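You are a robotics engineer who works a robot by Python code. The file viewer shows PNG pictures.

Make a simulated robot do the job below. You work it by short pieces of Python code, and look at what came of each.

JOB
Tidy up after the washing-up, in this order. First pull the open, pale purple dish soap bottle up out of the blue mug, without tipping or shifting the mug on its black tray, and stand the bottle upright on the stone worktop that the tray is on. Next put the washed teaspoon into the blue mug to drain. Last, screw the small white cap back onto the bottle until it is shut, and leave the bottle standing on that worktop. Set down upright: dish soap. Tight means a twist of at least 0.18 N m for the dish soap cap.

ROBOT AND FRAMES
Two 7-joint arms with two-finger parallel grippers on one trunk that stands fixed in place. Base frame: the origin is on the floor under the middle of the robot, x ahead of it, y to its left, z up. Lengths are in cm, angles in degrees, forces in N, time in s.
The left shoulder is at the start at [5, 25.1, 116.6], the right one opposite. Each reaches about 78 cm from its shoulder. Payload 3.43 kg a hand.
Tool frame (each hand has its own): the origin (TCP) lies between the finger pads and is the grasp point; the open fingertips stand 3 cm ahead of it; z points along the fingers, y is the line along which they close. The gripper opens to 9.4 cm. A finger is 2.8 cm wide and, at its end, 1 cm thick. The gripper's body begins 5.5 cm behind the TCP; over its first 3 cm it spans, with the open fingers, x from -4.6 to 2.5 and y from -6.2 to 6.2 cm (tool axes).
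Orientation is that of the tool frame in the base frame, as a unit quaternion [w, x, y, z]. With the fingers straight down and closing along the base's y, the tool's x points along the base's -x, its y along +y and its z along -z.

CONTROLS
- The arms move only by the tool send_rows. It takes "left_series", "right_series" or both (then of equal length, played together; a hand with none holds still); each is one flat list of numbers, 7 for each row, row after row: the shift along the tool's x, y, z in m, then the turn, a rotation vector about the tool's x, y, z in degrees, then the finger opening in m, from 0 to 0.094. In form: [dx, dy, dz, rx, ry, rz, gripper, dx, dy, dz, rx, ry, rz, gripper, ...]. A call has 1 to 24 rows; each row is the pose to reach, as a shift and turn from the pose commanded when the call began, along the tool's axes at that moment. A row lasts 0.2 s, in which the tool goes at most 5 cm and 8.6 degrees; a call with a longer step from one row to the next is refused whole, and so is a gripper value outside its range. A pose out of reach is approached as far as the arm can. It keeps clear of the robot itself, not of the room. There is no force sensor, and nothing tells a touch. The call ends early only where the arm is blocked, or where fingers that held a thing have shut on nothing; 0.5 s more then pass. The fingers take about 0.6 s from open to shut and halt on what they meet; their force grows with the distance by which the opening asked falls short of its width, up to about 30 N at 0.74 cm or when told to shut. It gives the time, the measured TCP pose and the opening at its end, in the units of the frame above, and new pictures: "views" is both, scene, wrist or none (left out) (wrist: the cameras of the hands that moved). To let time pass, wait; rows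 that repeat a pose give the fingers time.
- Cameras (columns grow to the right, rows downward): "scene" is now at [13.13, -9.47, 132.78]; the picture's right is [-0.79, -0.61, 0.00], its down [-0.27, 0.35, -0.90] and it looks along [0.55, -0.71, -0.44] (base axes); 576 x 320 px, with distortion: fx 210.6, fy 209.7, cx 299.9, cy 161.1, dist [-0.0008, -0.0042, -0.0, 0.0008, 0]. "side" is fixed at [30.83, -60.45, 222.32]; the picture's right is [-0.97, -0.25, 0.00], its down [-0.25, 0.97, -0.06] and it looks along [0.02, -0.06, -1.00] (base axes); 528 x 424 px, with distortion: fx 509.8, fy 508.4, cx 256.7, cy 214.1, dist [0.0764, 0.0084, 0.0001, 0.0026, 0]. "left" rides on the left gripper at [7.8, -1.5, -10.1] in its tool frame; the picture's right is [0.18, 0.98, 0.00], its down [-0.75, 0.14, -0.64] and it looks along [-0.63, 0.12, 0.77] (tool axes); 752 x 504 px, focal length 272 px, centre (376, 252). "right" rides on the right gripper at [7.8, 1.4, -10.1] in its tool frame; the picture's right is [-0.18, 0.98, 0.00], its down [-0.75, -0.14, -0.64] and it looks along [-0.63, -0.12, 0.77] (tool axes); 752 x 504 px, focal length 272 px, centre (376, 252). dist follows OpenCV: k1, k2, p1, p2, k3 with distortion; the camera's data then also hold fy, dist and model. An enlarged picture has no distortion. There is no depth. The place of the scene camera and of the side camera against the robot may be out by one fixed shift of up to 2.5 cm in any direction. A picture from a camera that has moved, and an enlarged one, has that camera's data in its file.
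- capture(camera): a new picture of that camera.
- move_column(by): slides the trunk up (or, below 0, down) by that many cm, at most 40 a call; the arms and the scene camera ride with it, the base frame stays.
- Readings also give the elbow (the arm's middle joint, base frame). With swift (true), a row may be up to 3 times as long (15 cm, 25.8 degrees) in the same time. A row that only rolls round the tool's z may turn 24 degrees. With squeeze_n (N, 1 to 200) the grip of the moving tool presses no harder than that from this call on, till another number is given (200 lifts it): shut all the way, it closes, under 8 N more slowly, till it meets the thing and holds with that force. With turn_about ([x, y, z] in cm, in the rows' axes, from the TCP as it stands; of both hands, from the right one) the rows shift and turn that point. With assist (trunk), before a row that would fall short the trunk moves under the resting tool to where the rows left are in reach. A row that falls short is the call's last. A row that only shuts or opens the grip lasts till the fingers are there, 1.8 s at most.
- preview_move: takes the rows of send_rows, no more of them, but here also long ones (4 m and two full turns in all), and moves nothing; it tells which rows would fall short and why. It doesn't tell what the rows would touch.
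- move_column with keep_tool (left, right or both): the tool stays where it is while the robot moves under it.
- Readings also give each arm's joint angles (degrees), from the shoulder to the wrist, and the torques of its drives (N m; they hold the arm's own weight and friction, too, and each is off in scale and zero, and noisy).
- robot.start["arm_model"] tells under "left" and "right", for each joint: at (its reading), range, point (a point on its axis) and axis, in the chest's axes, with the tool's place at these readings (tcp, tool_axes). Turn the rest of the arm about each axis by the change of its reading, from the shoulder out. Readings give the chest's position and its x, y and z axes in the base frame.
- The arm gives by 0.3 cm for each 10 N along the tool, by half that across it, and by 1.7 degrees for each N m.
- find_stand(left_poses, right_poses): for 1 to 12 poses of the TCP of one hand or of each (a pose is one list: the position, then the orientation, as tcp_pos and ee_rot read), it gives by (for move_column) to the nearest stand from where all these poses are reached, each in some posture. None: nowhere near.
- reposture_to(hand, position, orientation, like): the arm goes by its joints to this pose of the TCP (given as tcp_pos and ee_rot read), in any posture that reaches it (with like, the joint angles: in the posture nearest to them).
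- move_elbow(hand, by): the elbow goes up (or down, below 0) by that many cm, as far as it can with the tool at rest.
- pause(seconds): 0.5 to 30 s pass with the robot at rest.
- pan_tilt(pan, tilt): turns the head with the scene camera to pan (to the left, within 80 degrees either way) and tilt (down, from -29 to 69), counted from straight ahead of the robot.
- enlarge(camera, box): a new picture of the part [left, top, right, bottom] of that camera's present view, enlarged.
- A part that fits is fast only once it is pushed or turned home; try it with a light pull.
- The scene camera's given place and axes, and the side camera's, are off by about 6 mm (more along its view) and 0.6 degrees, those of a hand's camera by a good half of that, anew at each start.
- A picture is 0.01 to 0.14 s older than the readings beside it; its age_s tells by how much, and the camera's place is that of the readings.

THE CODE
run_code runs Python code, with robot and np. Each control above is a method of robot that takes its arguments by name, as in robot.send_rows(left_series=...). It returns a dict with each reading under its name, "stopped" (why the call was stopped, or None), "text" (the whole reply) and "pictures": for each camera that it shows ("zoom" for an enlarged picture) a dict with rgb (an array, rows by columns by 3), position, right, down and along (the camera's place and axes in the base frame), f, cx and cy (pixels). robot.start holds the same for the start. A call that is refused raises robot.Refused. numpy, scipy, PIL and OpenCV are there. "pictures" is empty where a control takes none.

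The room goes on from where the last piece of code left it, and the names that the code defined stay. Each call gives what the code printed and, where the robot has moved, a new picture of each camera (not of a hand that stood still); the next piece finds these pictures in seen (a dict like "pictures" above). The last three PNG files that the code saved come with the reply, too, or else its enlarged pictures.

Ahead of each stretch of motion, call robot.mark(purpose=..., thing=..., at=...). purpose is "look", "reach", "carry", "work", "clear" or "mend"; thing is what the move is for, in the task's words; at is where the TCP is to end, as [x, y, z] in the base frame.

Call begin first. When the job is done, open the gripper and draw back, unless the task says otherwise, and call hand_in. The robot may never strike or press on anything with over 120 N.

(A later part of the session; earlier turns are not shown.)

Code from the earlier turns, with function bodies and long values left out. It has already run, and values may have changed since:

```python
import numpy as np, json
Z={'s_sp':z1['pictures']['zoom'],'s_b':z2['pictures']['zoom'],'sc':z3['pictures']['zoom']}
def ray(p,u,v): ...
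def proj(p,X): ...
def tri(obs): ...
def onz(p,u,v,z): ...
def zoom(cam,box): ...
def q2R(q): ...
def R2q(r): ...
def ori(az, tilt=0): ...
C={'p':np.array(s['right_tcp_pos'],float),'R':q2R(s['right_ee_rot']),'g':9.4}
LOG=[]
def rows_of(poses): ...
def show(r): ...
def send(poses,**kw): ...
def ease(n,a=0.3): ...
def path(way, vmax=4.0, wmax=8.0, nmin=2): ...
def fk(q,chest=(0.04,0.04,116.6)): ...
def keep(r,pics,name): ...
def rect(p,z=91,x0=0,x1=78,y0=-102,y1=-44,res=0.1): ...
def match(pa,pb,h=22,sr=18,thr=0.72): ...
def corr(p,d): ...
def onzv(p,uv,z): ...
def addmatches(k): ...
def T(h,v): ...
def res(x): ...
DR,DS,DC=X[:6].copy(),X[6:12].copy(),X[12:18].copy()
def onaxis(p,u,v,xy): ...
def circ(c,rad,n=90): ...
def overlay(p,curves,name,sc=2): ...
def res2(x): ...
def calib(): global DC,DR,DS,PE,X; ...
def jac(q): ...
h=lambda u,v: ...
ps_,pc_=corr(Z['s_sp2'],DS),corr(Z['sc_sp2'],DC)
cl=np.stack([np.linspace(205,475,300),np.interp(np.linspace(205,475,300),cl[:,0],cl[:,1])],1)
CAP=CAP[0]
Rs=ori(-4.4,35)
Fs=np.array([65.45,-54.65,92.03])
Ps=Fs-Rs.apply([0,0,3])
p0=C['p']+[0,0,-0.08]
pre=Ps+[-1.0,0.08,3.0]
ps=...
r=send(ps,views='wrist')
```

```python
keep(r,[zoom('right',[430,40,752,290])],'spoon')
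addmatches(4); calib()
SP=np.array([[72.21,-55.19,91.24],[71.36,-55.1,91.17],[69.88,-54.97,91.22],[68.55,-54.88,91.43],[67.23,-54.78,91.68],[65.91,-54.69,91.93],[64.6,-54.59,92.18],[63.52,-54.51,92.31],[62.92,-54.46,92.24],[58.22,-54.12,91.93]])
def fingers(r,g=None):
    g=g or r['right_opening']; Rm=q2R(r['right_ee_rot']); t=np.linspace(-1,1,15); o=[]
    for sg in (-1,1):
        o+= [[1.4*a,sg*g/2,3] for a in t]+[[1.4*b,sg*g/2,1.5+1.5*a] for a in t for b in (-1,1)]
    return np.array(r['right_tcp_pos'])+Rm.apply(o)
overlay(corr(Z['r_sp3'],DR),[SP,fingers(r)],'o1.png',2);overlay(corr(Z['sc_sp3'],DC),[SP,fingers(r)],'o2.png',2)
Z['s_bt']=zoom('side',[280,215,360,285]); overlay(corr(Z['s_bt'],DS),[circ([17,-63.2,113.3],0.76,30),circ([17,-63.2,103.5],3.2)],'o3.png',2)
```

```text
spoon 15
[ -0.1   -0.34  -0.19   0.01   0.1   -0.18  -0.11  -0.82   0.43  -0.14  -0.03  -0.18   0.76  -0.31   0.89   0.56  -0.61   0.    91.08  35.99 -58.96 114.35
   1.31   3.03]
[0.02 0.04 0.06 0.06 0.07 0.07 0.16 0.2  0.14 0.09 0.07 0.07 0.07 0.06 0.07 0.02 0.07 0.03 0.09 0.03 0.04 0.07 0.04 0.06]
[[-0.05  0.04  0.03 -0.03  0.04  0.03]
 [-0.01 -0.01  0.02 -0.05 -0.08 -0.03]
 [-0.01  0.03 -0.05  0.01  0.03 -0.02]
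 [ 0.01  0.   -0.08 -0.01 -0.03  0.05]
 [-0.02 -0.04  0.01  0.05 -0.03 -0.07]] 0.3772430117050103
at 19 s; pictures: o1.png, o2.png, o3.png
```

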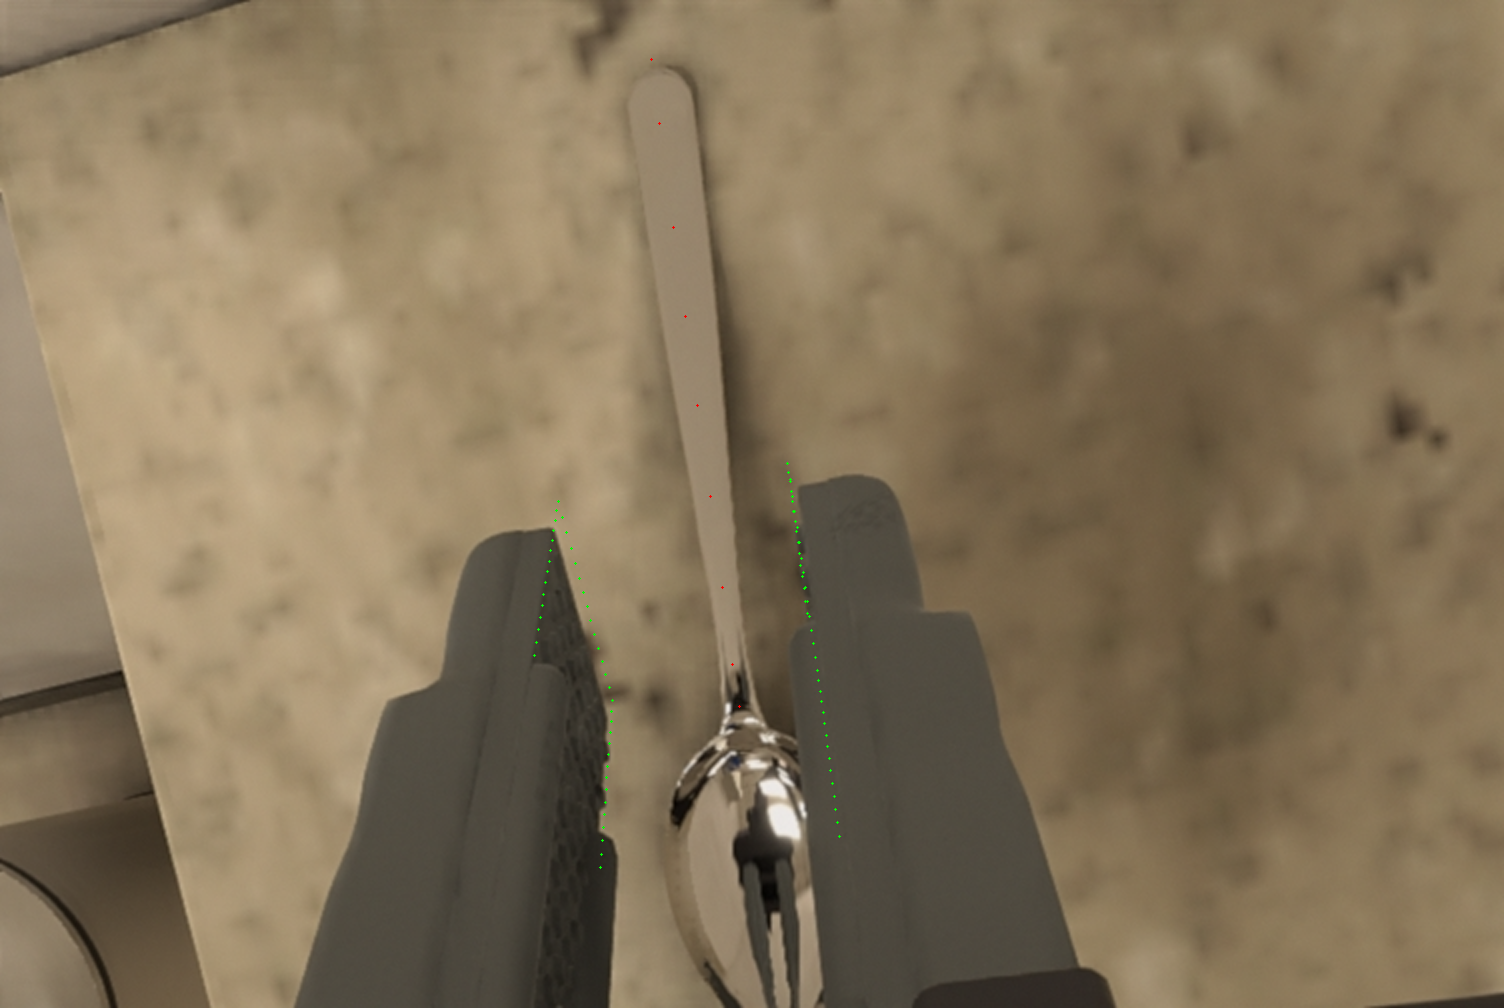

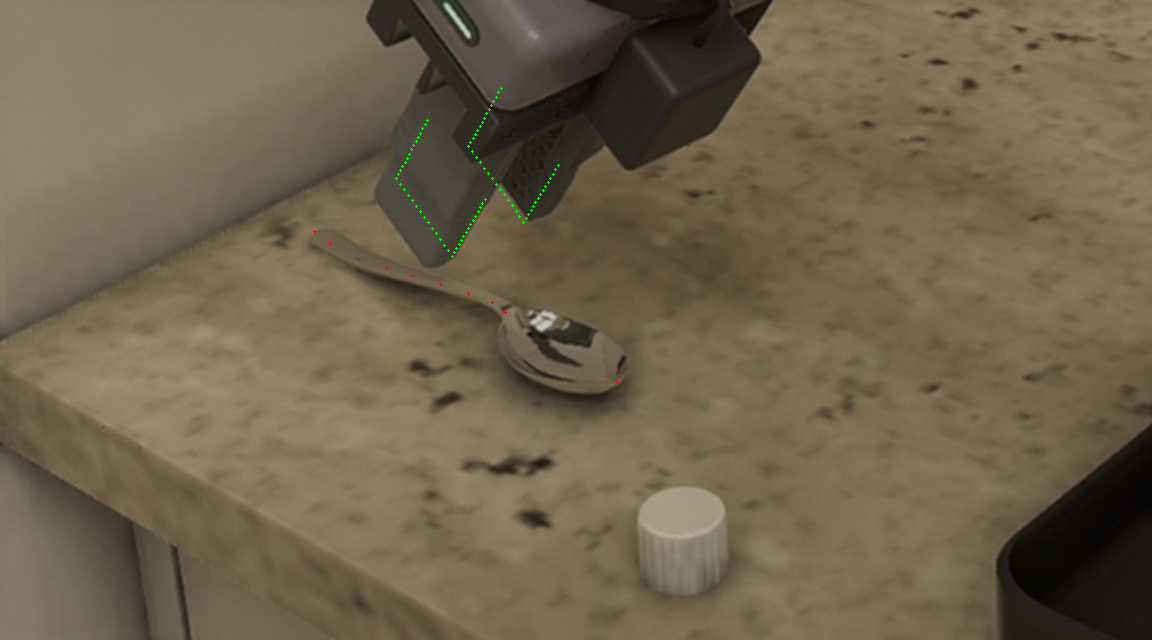

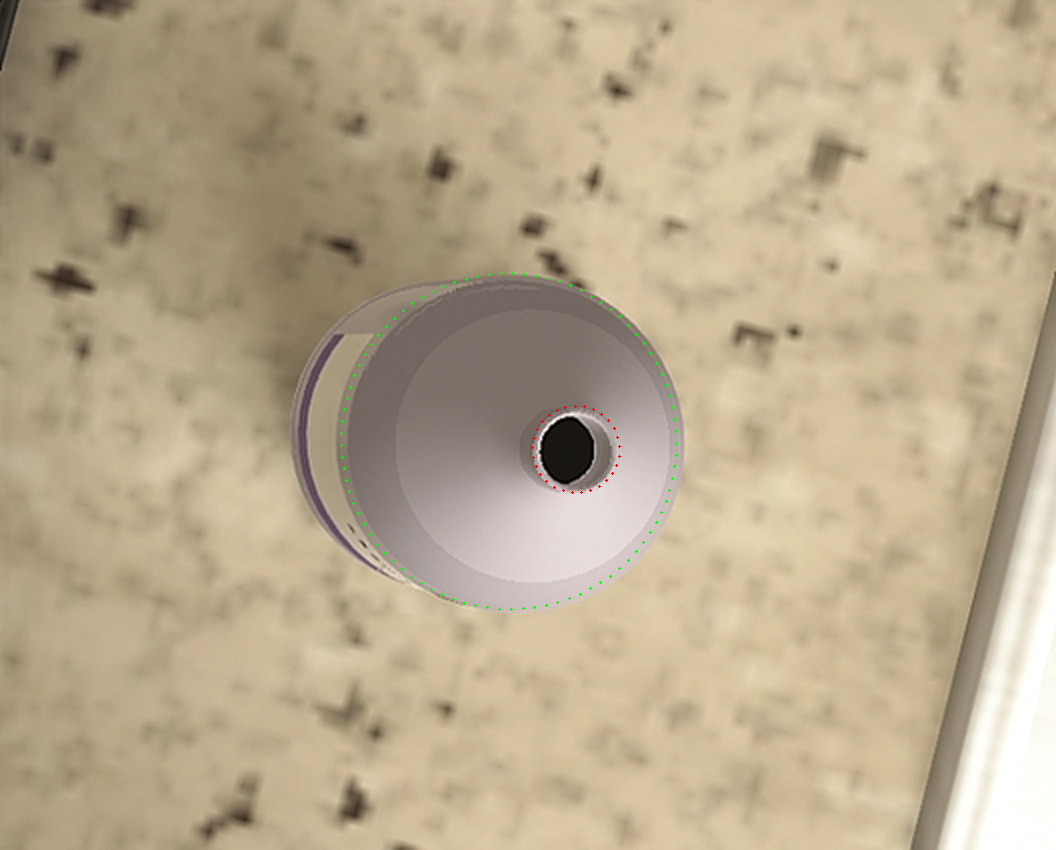

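```python
r=send(path([(Ps+[-0.05,-0.03,-0.02],Rs,1.8)],vmax=1.2))
dz=float(np.clip(Ps[2]+0.03-r['right_tcp_pos'][2],-0.35,0.2)); 
if abs(dz)<0.12: dz=0
r=send([(C['p']+[0,0,dz],Rs,1.4),(C['p']+[0,0,dz],Rs,0)],squeeze_n=20); r_sg=r
Z['r_sp4']=zoom('right',[260,20,520,300])
Z['sc_sp4']=zoom('scene',[240,160,305,210])
if 0.15<r['right_opening']<1.2:
    robot.mark(purpose='carry',thing='teaspoon',at=[38,-57,103])
```

```text
t 19.8 stop None tcp [62.86, -54.5, 97.03] open 2.16
  err [-0.82  0.05  2.56] rot err [ 0.19  0.05 -0.01]
  q [-66.4, 144.7, 1.7, 48.6, 5.7, 30.9, -36.3] tau [14.16, 2.92, 1.99, -4.94, 0.03, -0.42, -0.02] elbow [28.11, -42.16, 124.53] chest [0.12, 0.02, 116.59]
t 21.3 stop None tcp [62.65, -54.28, 96.71] open 0.0
  err [-1.03  0.27  2.59] rot err [ 0.19  0.05 -0.01]
  q [-66.4, 144.6, 1.8, 49.5, 5.6, 30.0, -36.3] tau [14.46, 3.09, 1.84, -5.01, 0.11, -0.4, -0.07] elbow [27.98, -42.06, 124.35] chest [0.12, 0.02, 116.59]
at 21 s; pictures: scene, right, side, 074_zoom.png, 075_zoom.png
```

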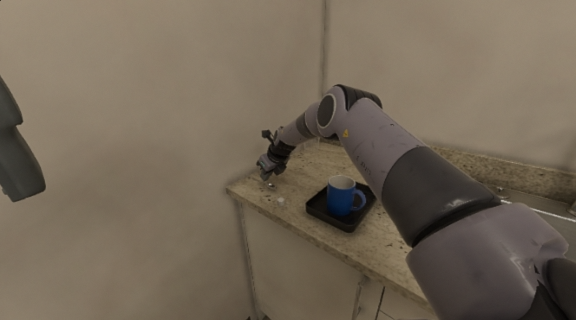

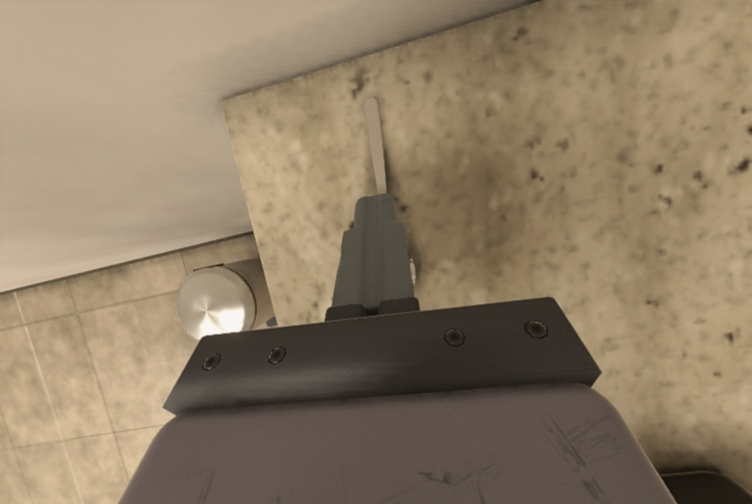

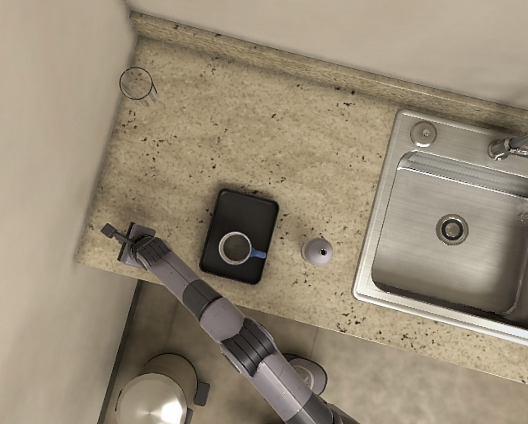

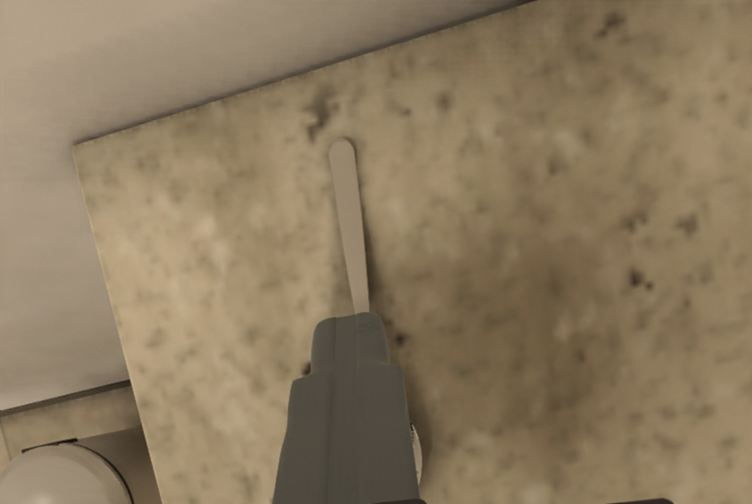

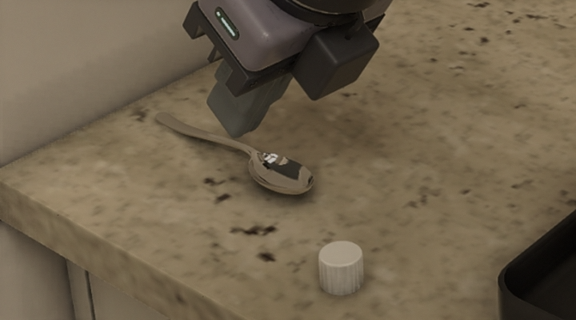

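```python
print(LOG[-2]['text']); print(LOG[-1]['text'])
C['p']=np.array(r['right_tcp_pos'],float)
ps=path([(Ps,Rs,1.8)],vmax=1.2)
print(robot.preview_move(right_series=rows_of(ps)))
```

```text
t: 19.8
left_tcp_pos: [27.59, -4.04, 130.54]
left_ee_rot: [0.001, 0.0, 1.0, 0.0]
left_opening: 9.41
left_joint angles: [130.3, -3.3, -68.5, 72.6, -53.1, 115.3, -87.6]
left_joint torques: [8.61, 4.26, 3.97, -2.45, 0.06, -0.02, -0.06]
left_elbow: [27.22, 21.49, 136.19]
right_tcp_pos: [62.86, -54.5, 97.03]
right_ee_rot: [0.01, 0.953, -0.036, 0.301]
right_opening: 2.16
right_joint angles: [-66.4, 144.7, 1.7, 48.6, 5.7, 30.9, -36.3]
right_joint torques: [14.16, 2.92, 1.99, -4.94, 0.03, -0.42, -0.02]
right_elbow: [28.11, -42.16, 124.53]
right hand out of reach, approached as far as the arm can: row 2 (row 2: joint 1, 2 at its end (1 is at the shoulder); short by 1.1 cm and 0.0 degrees)
right joints allow a turn about the tool's z of: [210.0, -140.0]
trunk travel left (down, up): [-38.1, 5.0]
chest position: [0.12, 0.02, 116.59]
chest axes: [[1.0, 0.0, 0.0], [0.0, 1.0, 0.0], [0.0, 0.0, 1.0]]
head pan, tilt: [-52.4, 26.1]
t: 21.3
left_tcp_pos: [27.6, -4.03, 130.54]
left_ee_rot: [0.001, 0.0, 1.0, 0.0]
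left_opening: 9.41
left_joint angles: [130.3, -3.3, -68.5, 72.6, -53.1, 115.3, -87.6]
left_joint torques: [8.65, 3.88, 4.1, -2.62, 0.05, -0.03, -0.06]
left_elbow: [27.22, 21.49, 136.19]
right_tcp_pos: [62.65, -54.28, 96.71]
right_ee_rot: [0.01, 0.953, -0.036, 0.301]
right_opening: 0.0
right_joint angles: [-66.4, 144.6, 1.8, 49.5, 5.6, 30.0, -36.3]
right_joint torques: [14.46, 3.09, 1.84, -5.01, 0.11, -0.4, -0.07]
right_elbow: [27.98, -42.06, 124.35]
right joints allow a turn about the tool's z of: [210.0, -130.0]
trunk travel left (down, up): [-38.1, 5.0]
chest position: [0.12, 0.02, 116.59]
chest axes: [[1.0, 0.0, 0.0], [0.0, 1.0, 0.0], [0.0, 0.0, 1.0]]
head pan, tilt: [-52.4, 26.1]
{'stopped': None, 'text': 'right hand would fall short: row 1, 2, 3 (row 1: joint 1, 2 at its end (1 is at the shoulder); short by 0.8 cm and 0.0 degrees; another posture of the arm reaches the last pose; with assist the robot looks for a place from which the rows are in reach)', 'right hand would fall short': 'row 1, 2, 3 (row 1: joint 1, 2 at its end (1 is at the shoulder); short by 0.8 cm and 0.0 degrees; another posture of the arm reaches the last pose; with assist the robot looks for a place from which the rows are in reach)', 'pictures': {}}
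at 21 s; pictures: scene, side
```

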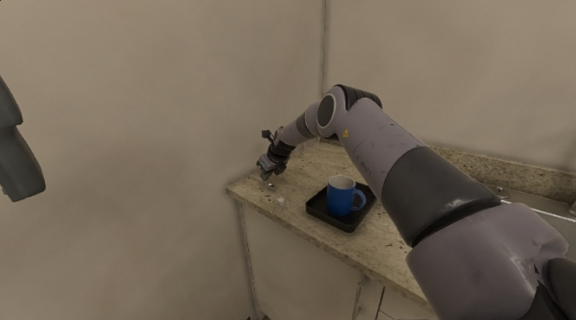

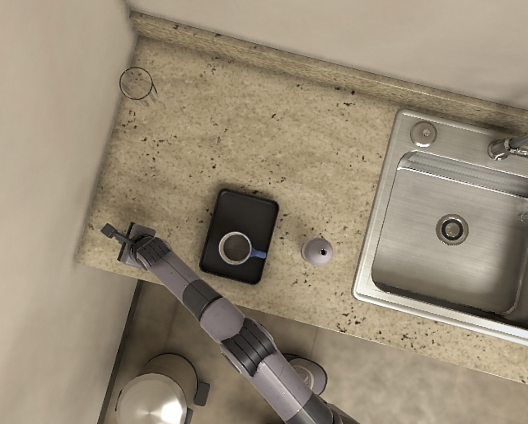

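```python
robot.mark(purpose='mend',thing='teaspoon',at=[float(v) for v in Ps])
r=robot.move_column(by=-6,keep_tool='right'); print(r['text'])
C['p']=np.array(r['right_tcp_pos'],float); C['g']=0
def send(poses,**kw):
    pv=robot.preview_move(right_series=rows_of(poses))['text']
    assert 'every row is in reach' in pv, pv
    r=robot.send_rows(right_series=rows_of(poses),**kw)
    C['p'],C['R'],C['g']=np.array(poses[-1][0],float),poses[-1][1],poses[-1][2]
    LOG.append(r); show(r)
    if r['stopped'] or 'out of reach' in r['text']:
        print(r['text']); C['p']=np.array(r['right_tcp_pos'],float); C['R']=q2R(r['right_ee_rot']); raise RuntimeError('short')
    return r
print(robot.preview_move(right_series=rows_of(path([(Ps,Rs,1.8)],vmax=1.2)))['text'])
```

```text
t: 22.8
left_tcp_pos: [27.57, -4.0, 124.67]
left_ee_rot: [0.001, 0.0, 1.0, 0.0]
left_opening: 9.41
left_joint angles: [130.2, -3.3, -68.5, 72.9, -53.2, 115.2, -87.5]
left_joint torques: [8.61, 4.28, 4.0, -2.28, 0.04, -0.04, -0.03]
left_elbow: [27.35, 21.33, 130.35]
right_tcp_pos: [62.89, -54.4, 96.87]
right_ee_rot: [0.01, 0.953, -0.035, 0.301]
right_opening: 0.0
right_joint angles: [-59.2, 146.7, -2.8, 49.3, 5.3, 35.9, -33.7]
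right_joint torques: [13.7, 3.64, 1.94, -5.29, 0.14, -0.35, -0.06]
right_elbow: [27.54, -41.48, 121.51]
trunk travel left (down, up): [-32.1, 11.0]
chest position: [0.07, 0.11, 110.64]
chest axes: [[1.0, 0.0, 0.0001], [0.0, 1.0, 0.0], [-0.0001, 0.0, 1.0]]
head pan, tilt: [-52.4, 26.1]
every row is in reach
at 23 s; pictures: scene, left, side
```

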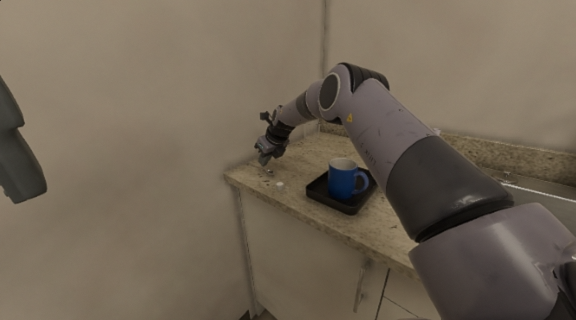

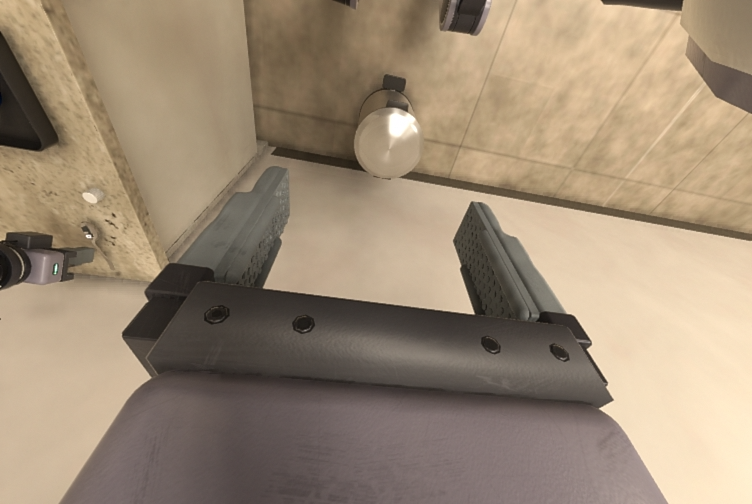

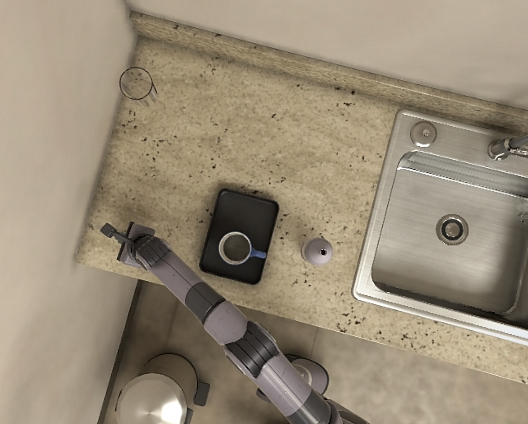

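```python
r=send([(C['p'],Rs,2.0)])
robot.mark(purpose='reach',thing='teaspoon',at=[float(v) for v in Ps])
C['p']=np.array(r['right_tcp_pos'],float)
r=send(path([(Ps+[-0.05,0,0.15],Rs,2.0)],vmax=1.0))
Z['r_sp4']=zoom('right',[260,20,520,300])
Z['sc_sp4']=zoom('scene',[240,145,305,195])
overlay(corr(Z['r_sp4'],DR),[SP,fingers(r)],'o1.png',1);overlay(corr(Z['sc_sp4'],DC),[SP,fingers(r)],'o2.png',2)
```

```text
t 23.6 stop None tcp [62.85, -54.29, 96.84] open 1.98
  err [-0.04  0.11 -0.03] rot err [ 0.08 -0.05 -0.05]
  q [-59.3, 146.6, -2.8, 49.3, 5.3, 35.9, -33.8] tau [14.32, 3.82, 1.74, -5.2, 0.12, -0.42, -0.07] elbow [27.57, -41.33, 121.63] chest [0.08, 0.11, 110.65]
t 24.9 stop None tcp [63.64, -54.67, 94.33] open 1.98
  err [-0.04 -0.15 -0.31] rot err [ 0.08 -0.05 -0.05]
  q [-64.7, 144.2, 5.1, 44.9, -2.3, 35.9, -30.7] tau [14.31, 3.46, 2.36, -5.22, 0.19, -0.38, -0.13] elbow [27.6, -42.41, 119.31] chest [0.04, 0.01, 110.47]
at 25 s; pictures: scene, right, side, o1.png, o2.png
```

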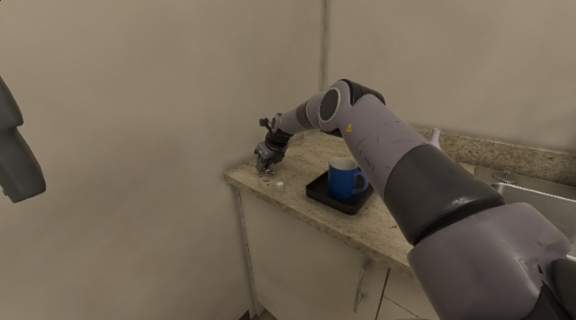

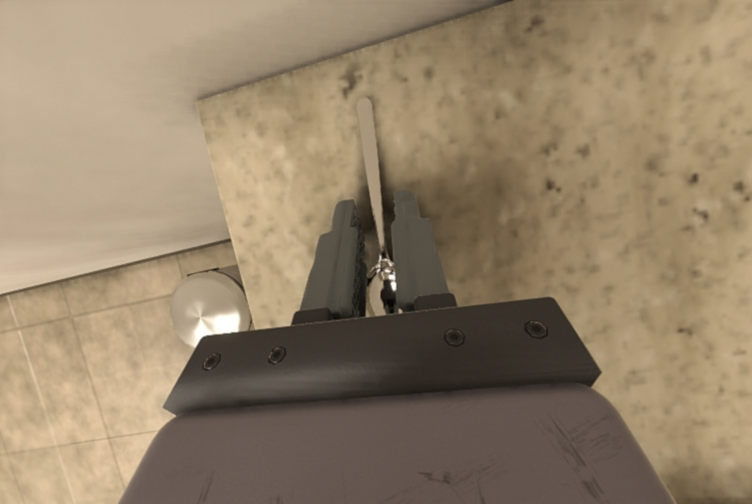

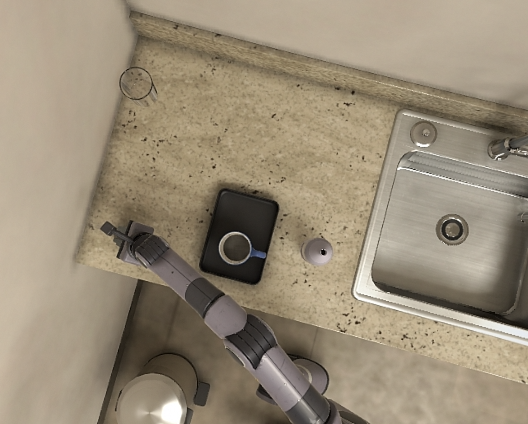

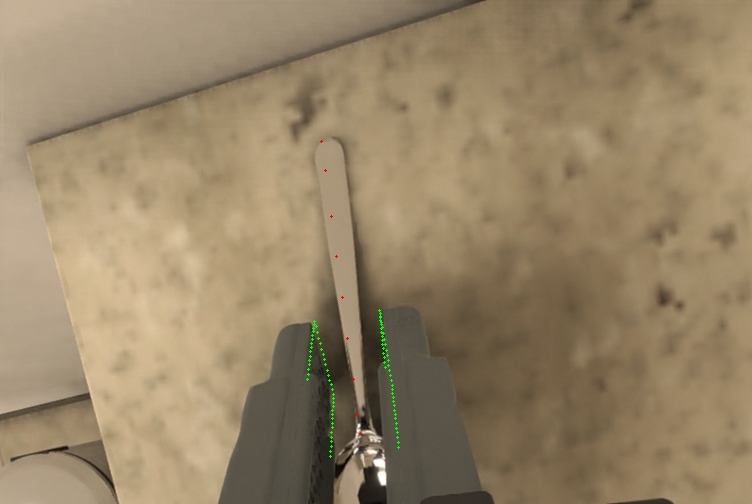

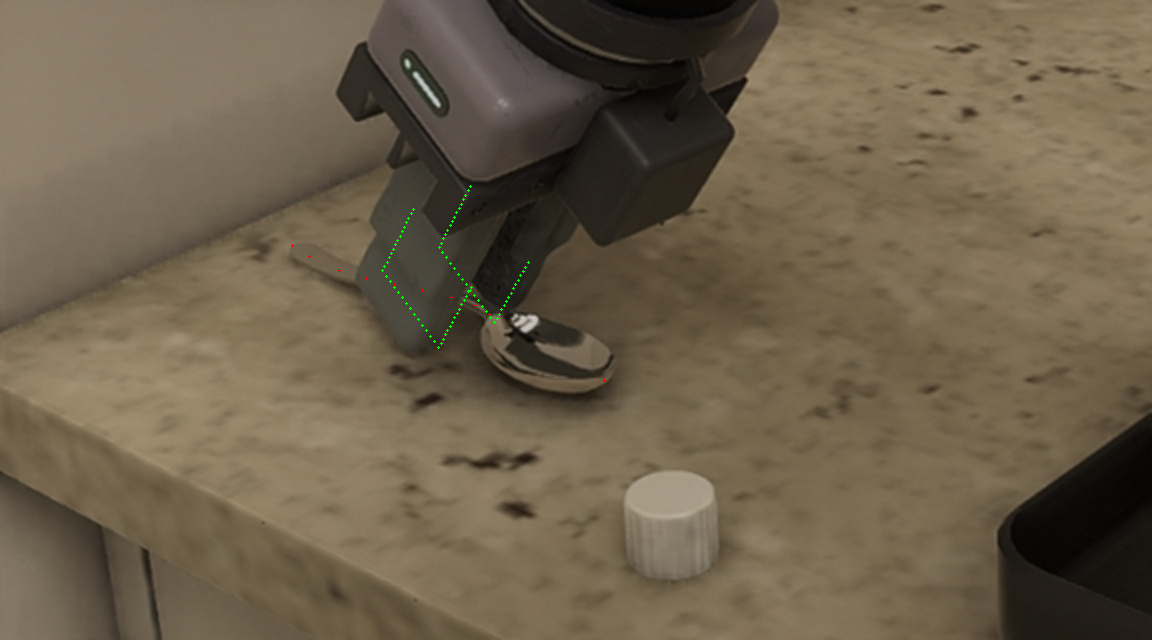

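```python
r=send([(C['p']+[0,0.05,0.1],Rs,1.6),(C['p']+[0,0.05,0.1],Rs,0)],squeeze_n=20); r_sg=r
Z['r_sp5']=zoom('right',[260,60,520,300])
assert 0.12<r['right_opening']<1.2
C['p']=np.array(r['right_tcp_pos'],float)
SPt=q2R(r['right_ee_rot']).inv().apply(np.vstack([SP,[[60.7,-54.3,91.05],[72.2,-55.19,91.05]]])-r['right_tcp_pos']); SPt[:,1]=0; print(SPt.round(2))
AZ=40; u=np.array([np.cos(np.radians(AZ)),np.sin(np.radians(AZ)),0]); Rm=ori(AZ,-24); MUG=np.array([35.93,-58.97,0])
Pin=MUG+2.2*u+[0,0,92.3]-Rm.apply(SPt[-1]); Pover=Pin-1.0*u+[0,0,10.3]; print(Pin,Pover)
p0=C['p'].copy()
ps=path([(p0+[-0.8,0,3.5],Rs,0),([57,-54.5,106],ori(8,16),0),([45,-56.5,113],ori(28,-12),0),(Pover+[1.5,0.3,1.6],ori(38,-22.5),0),(Pover,Rm,0)],vmax=3.6,wmax=7.5)
print(len(ps)); print(np.array([p+q.apply(SPt[-1]) for p,q,g in ps]).round(1))
robot.mark(purpose='carry',thing='teaspoon',at=[float(v) for v in Pin])
r=send(ps,views='wrist')
Z['r_sp6']=zoom('right',[260,60,520,300])
```

```text
t 25.8 stop None tcp [63.62, -54.55, 94.59] open 0.46
  err [-0.06 -0.08 -0.15] rot err [ 0.08  0.06 -0.05]
  q [-64.5, 144.3, 5.0, 45.1, -2.3, 35.9, -30.6] tau [14.91, 2.8, 2.2, -4.65, 0.1, -0.55, -0.13] elbow [27.95, -42.45, 119.28] chest [0.04, -0.0, 110.47]
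[[ 5.13  0.    7.69]
 [ 4.39  0.    7.26]
 [ 3.2   0.    6.36]
 [ 2.23  0.    5.42]
 [ 1.29  0.    4.46]
 [ 0.35  0.    3.5 ]
 [-0.58  0.    2.54]
 [-1.39  0.    1.81]
 [-1.93  0.    1.52]
 [-5.96  0.   -0.93]
 [-4.43  0.    1.21]
 [ 5.01  0.    7.84]]
[ 36.55200009 -58.44807995 101.49950718] [ 35.78595565 -59.09086756 111.79950718]
16
[[ 72.1 -55.2  91.6]
 [ 71.9 -55.2  92.8]
 [ 71.3 -55.2  94.6]
 [ 69.8 -54.7  96.3]
 [ 67.4 -54.1  98.1]
 [ 64.6 -53.6  99.6]
 [ 61.7 -53.4 100.8]
 [ 58.6 -53.5 102.1]
 [ 55.2 -53.8 103.2]
 [ 51.6 -54.3 104. ]
 [ 47.8 -55.  104.3]
 [ 43.7 -56.2 104.3]
 [ 40.2 -57.3 104.3]
 [ 38.1 -57.9 104.1]
 [ 37.3 -58.1 103.1]
 [ 36.8 -58.2 102.6]]
t 29.5 stop None tcp [35.78, -58.79, 112.0] open 0.49
  err [-0.01  0.3   0.2 ] rot err [0.02 0.06 0.09]
  q [-19.5, 137.7, -2.4, 70.3, -58.2, 97.9, -55.1] tau [9.06, 8.73, 3.73, -3.65, -0.34, 0.19, -0.02] elbow [14.35, -45.14, 130.76] chest [0.04, 0.04, 110.62]
at 29 s; pictures: scene, right, side, 091_zoom.png, 094_zoom.png
```

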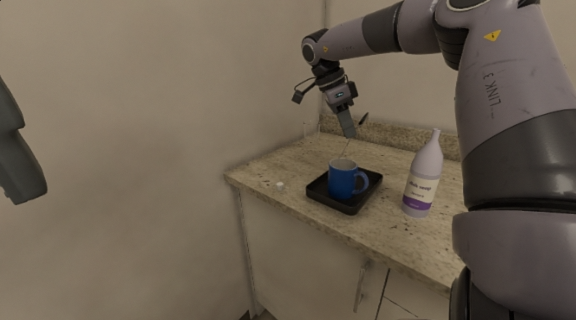

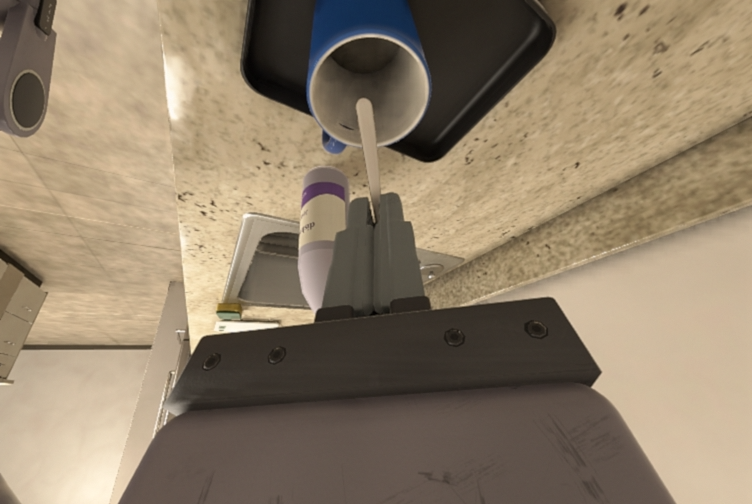

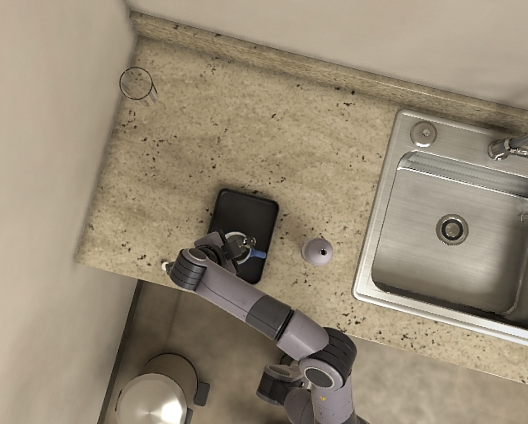

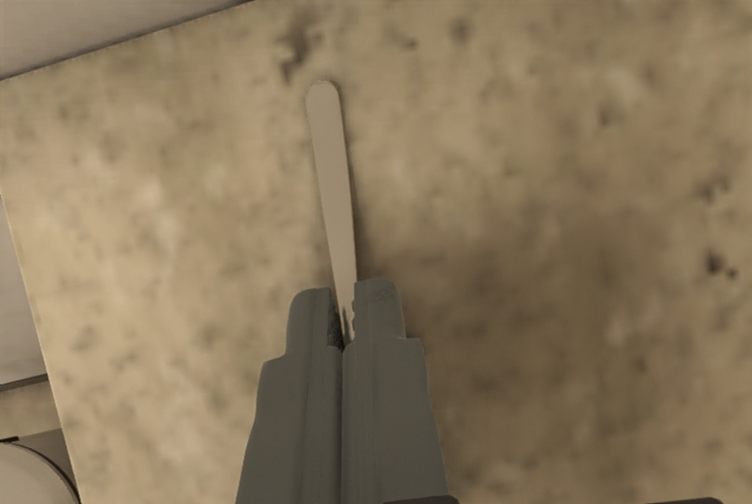

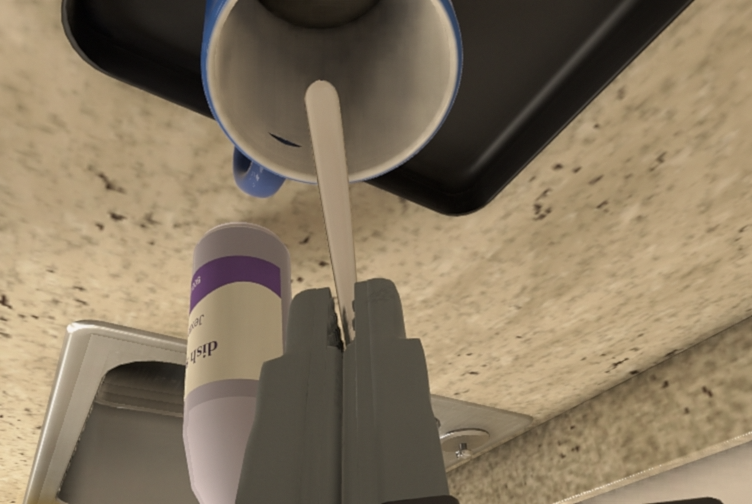

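```python
Z['r_m6']=zoom('right',[270,15,470,165]); overlay(corr(Z['r_m6'],DR),[circ(MUG+[0,0,101],3.95),circ(MUG+[0,0,101],3.6),circ(MUG+[0,0,92.05],3.2)],'o1.png',1)
r=send(path([(Pin+[0,-0.2,-0.05],Rm,0)],vmax=2.0),views='wrist')
Z['sc_m7']=zoom('scene',[305,135,395,205]); Z['r_m7']=zoom('right',[240,90,520,300])
spw=np.array(r['right_tcp_pos'])+q2R(r['right_ee_rot']).apply(SPt); print(spw[-1])
overlay(corr(Z['sc_m7'],DC),[spw],'o2.png',2);overlay(corr(Z['r_m7'],DR),[spw],'o3.png',1)
```

```text
t 31.4 stop None tcp [36.55, -58.61, 101.36] open 0.49
  err [-0.    0.04 -0.09] rot err [-0.14  0.1   0.08]
  q [-26.7, 132.6, -3.0, 79.0, -61.2, 84.9, -46.4] tau [9.0, 7.9, 3.88, -3.38, -0.37, 0.26, -0.07] elbow [15.67, -47.12, 127.75] chest [0.04, 0.04, 110.62]
[ 37.64247026 -57.72694386  92.16302776]
at 31 s; pictures: scene, right, side, o1.png, o2.png, o3.png
```

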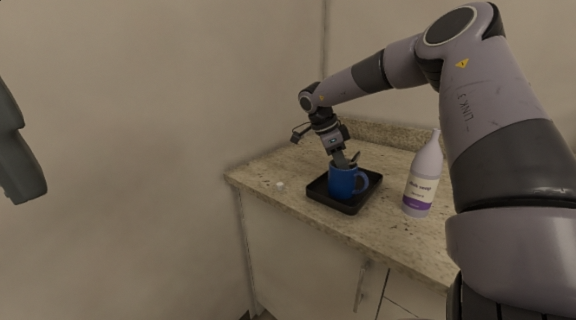

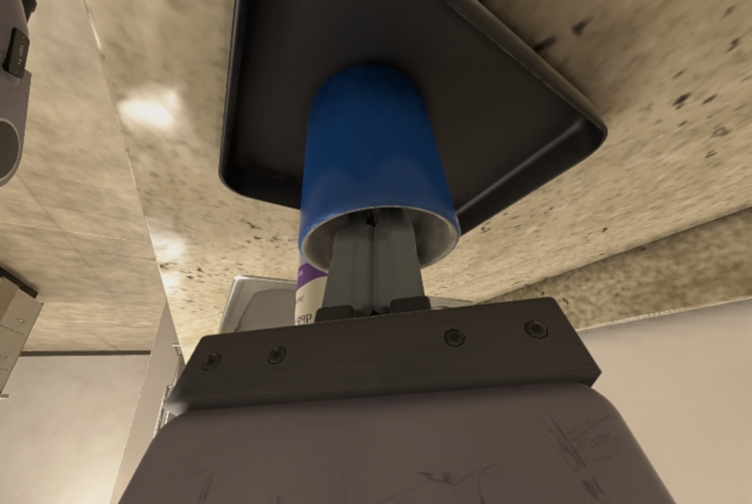

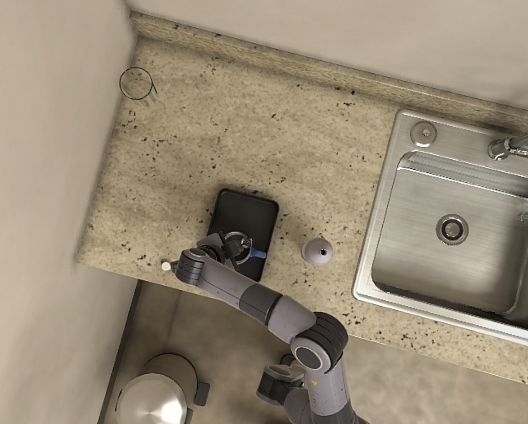

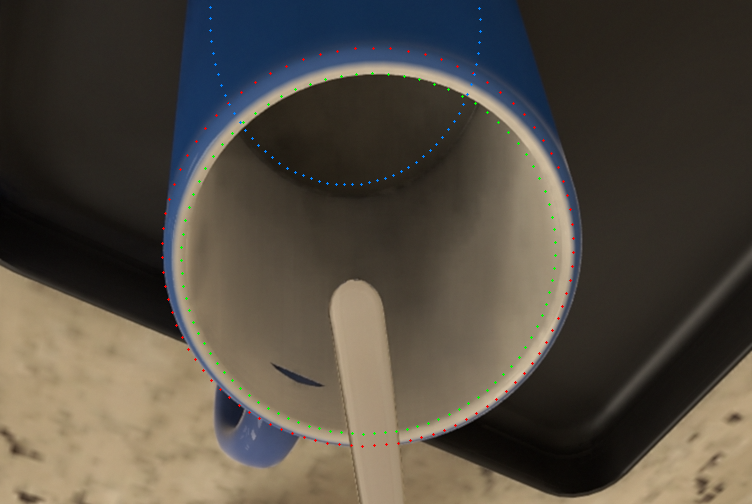

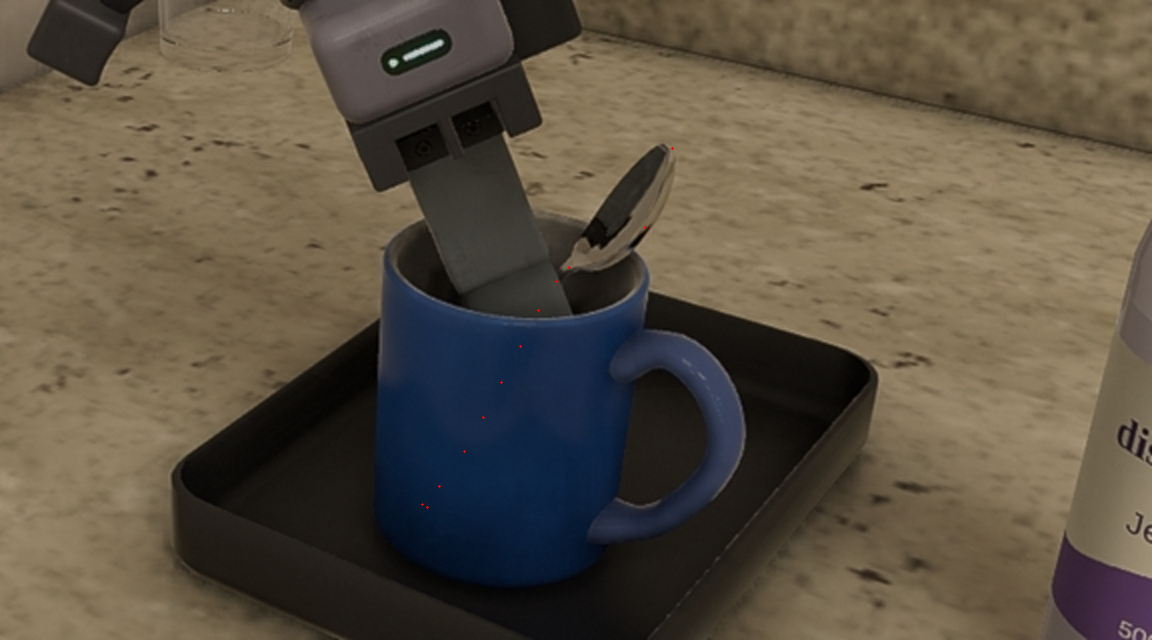

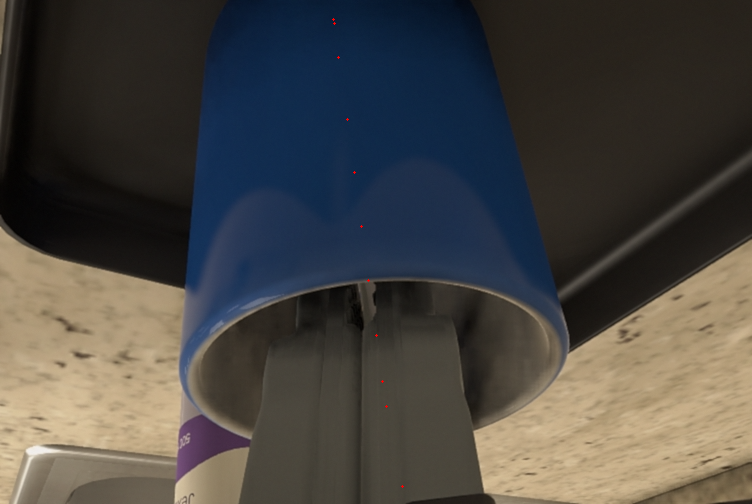

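```python
robot.mark(purpose='clear',thing='teaspoon',at=[float(v) for v in C['p']+Rm.apply([0,0,-5.5])])
r=send([(C['p'],Rm,1.55)])
Z['sc_m8']=zoom('scene',[305,135,395,205]); Z['s_m8']=zoom('side',[195,215,280,285]); Z['r_m8']=zoom('right',[280,160,480,300])
```

```text
t 32.4 stop None tcp [36.63, -58.41, 101.36] open 1.55
  err [ 0.08  0.24 -0.09] rot err [-0.14  0.1   0.08]
  q [-26.8, 132.7, -2.9, 78.9, -61.1, 85.0, -46.4] tau [8.85, 8.32, 3.94, -3.46, -0.33, 0.28, -0.08] elbow [15.85, -47.19, 127.69] chest [0.04, 0.04, 110.62]
at 32 s; pictures: scene, right, side, 104_zoom.png, 105_zoom.png, 106_zoom.png
```

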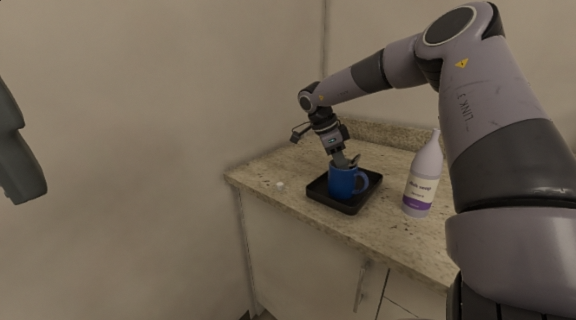

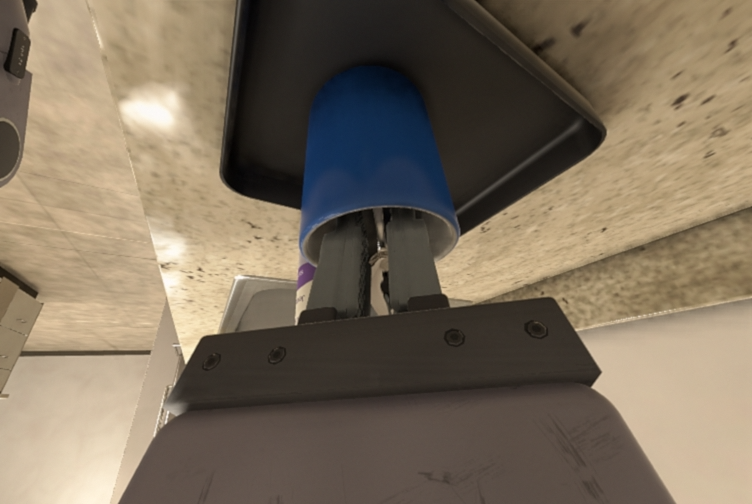

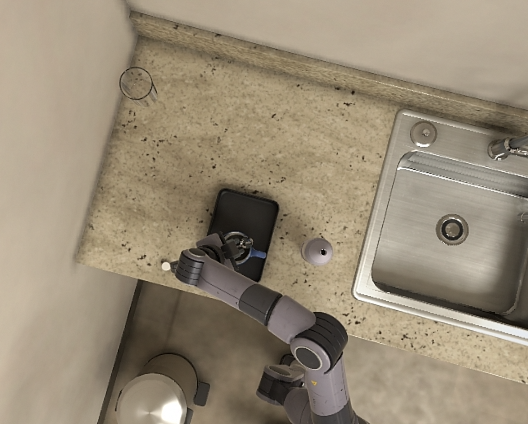

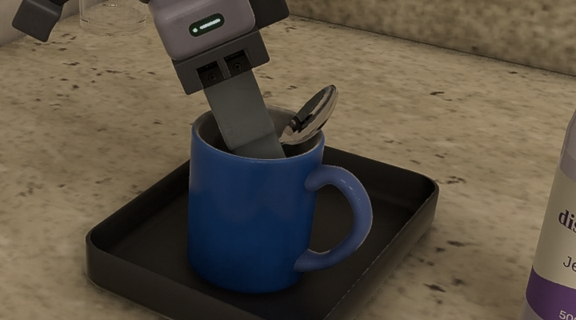

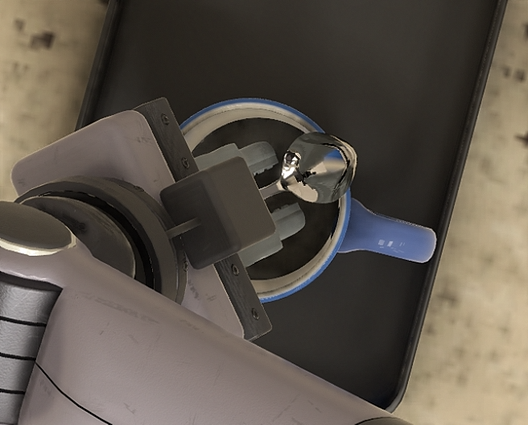

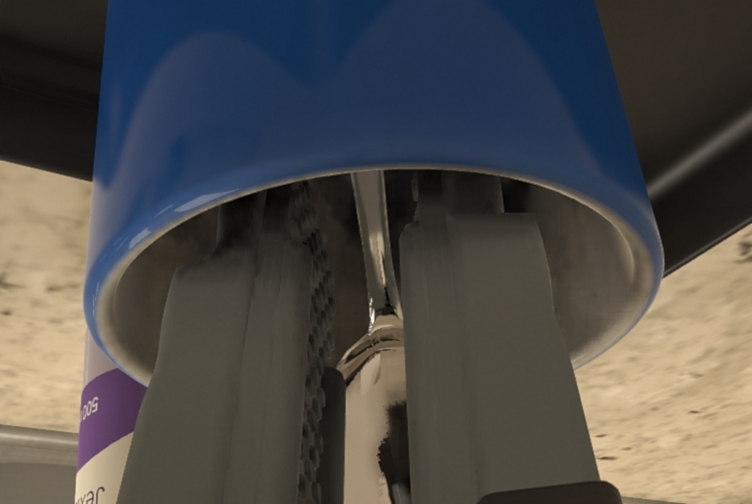

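```python
p0=C['p'].copy(); AC=65
CAP=tri([(corr(Z['s_sp'],DS),388,320),(corr(Z['sc_sp2'],DC),*h(713,457))])[0]; print(CAP)
ps=path([(p0+1.3*u+[0,0,4.6],Rm,1.55),(p0+4.5*u+[0,0,6.0],ori(44,-20),1.8),([47,-52,105.5],ori(56,-7),3.4),([CAP[0]-0.4,CAP[1]-0.2,100.5],ori(AC-1,-0.5),4.0),([CAP[0],CAP[1]-0.1,97.6],ori(AC),4.0)],vmax=2.8,wmax=7)
print(len(ps)); print(np.array([p+q.apply([0,0,3]) for p,q,g in ps]).round(1))
robot.mark(purpose='reach',thing='small white cap',at=[float(CAP[0]),float(CAP[1]),94.4])
r=send(ps,views='wrist')
Z['r_c1']=zoom('right',[300,160,450,260]); Z['sc_c1']=zoom('scene',[250,155,310,200]); Z['sc_m9']=zoom('scene',[305,135,395,205])
cs=[circ(CAP,1.11,40),circ([CAP[0],CAP[1],91.07],1.11,40),fingers(r)]
overlay(corr(Z['r_c1'],DR),cs,'o1.png',1);overlay(corr(Z['sc_c1'],DC),cs,'o2.png',2);overlay(Z['sc_m9'],[],'o3.png',1)
```

```text
[ 51.87 -49.93  92.86]
14
[[ 35.6 -59.4  99.3]
 [ 35.7 -59.3 100.4]
 [ 36.1 -59.  102.2]
 [ 37.  -58.3 103.7]
 [ 39.1 -56.6 104.6]
 [ 41.4 -55.1 104.4]
 [ 43.9 -53.8 103.7]
 [ 46.2 -52.6 102.8]
 [ 48.3 -51.6 101.6]
 [ 50.2 -50.7  99.7]
 [ 51.4 -50.2  97.7]
 [ 51.7 -50.1  96.1]
 [ 51.9 -50.   95.1]
 [ 51.9 -50.   94.6]]
t 35.6 stop None tcp [52.22, -49.9, 97.72] open 4.0
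  err [0.35 0.13 0.12] rot err [ 0.06 -0.1   0.07]
  q [-54.2, 137.6, 23.7, 55.9, -45.2, 75.9, -72.6] tau [13.52, 4.0, 3.68, -3.33, -0.12, -0.07, -0.03] elbow [24.29, -44.62, 122.42] chest [0.05, -0.03, 110.53]
at 36 s; pictures: scene, right, side, o1.png, o2.png, o3.png
```

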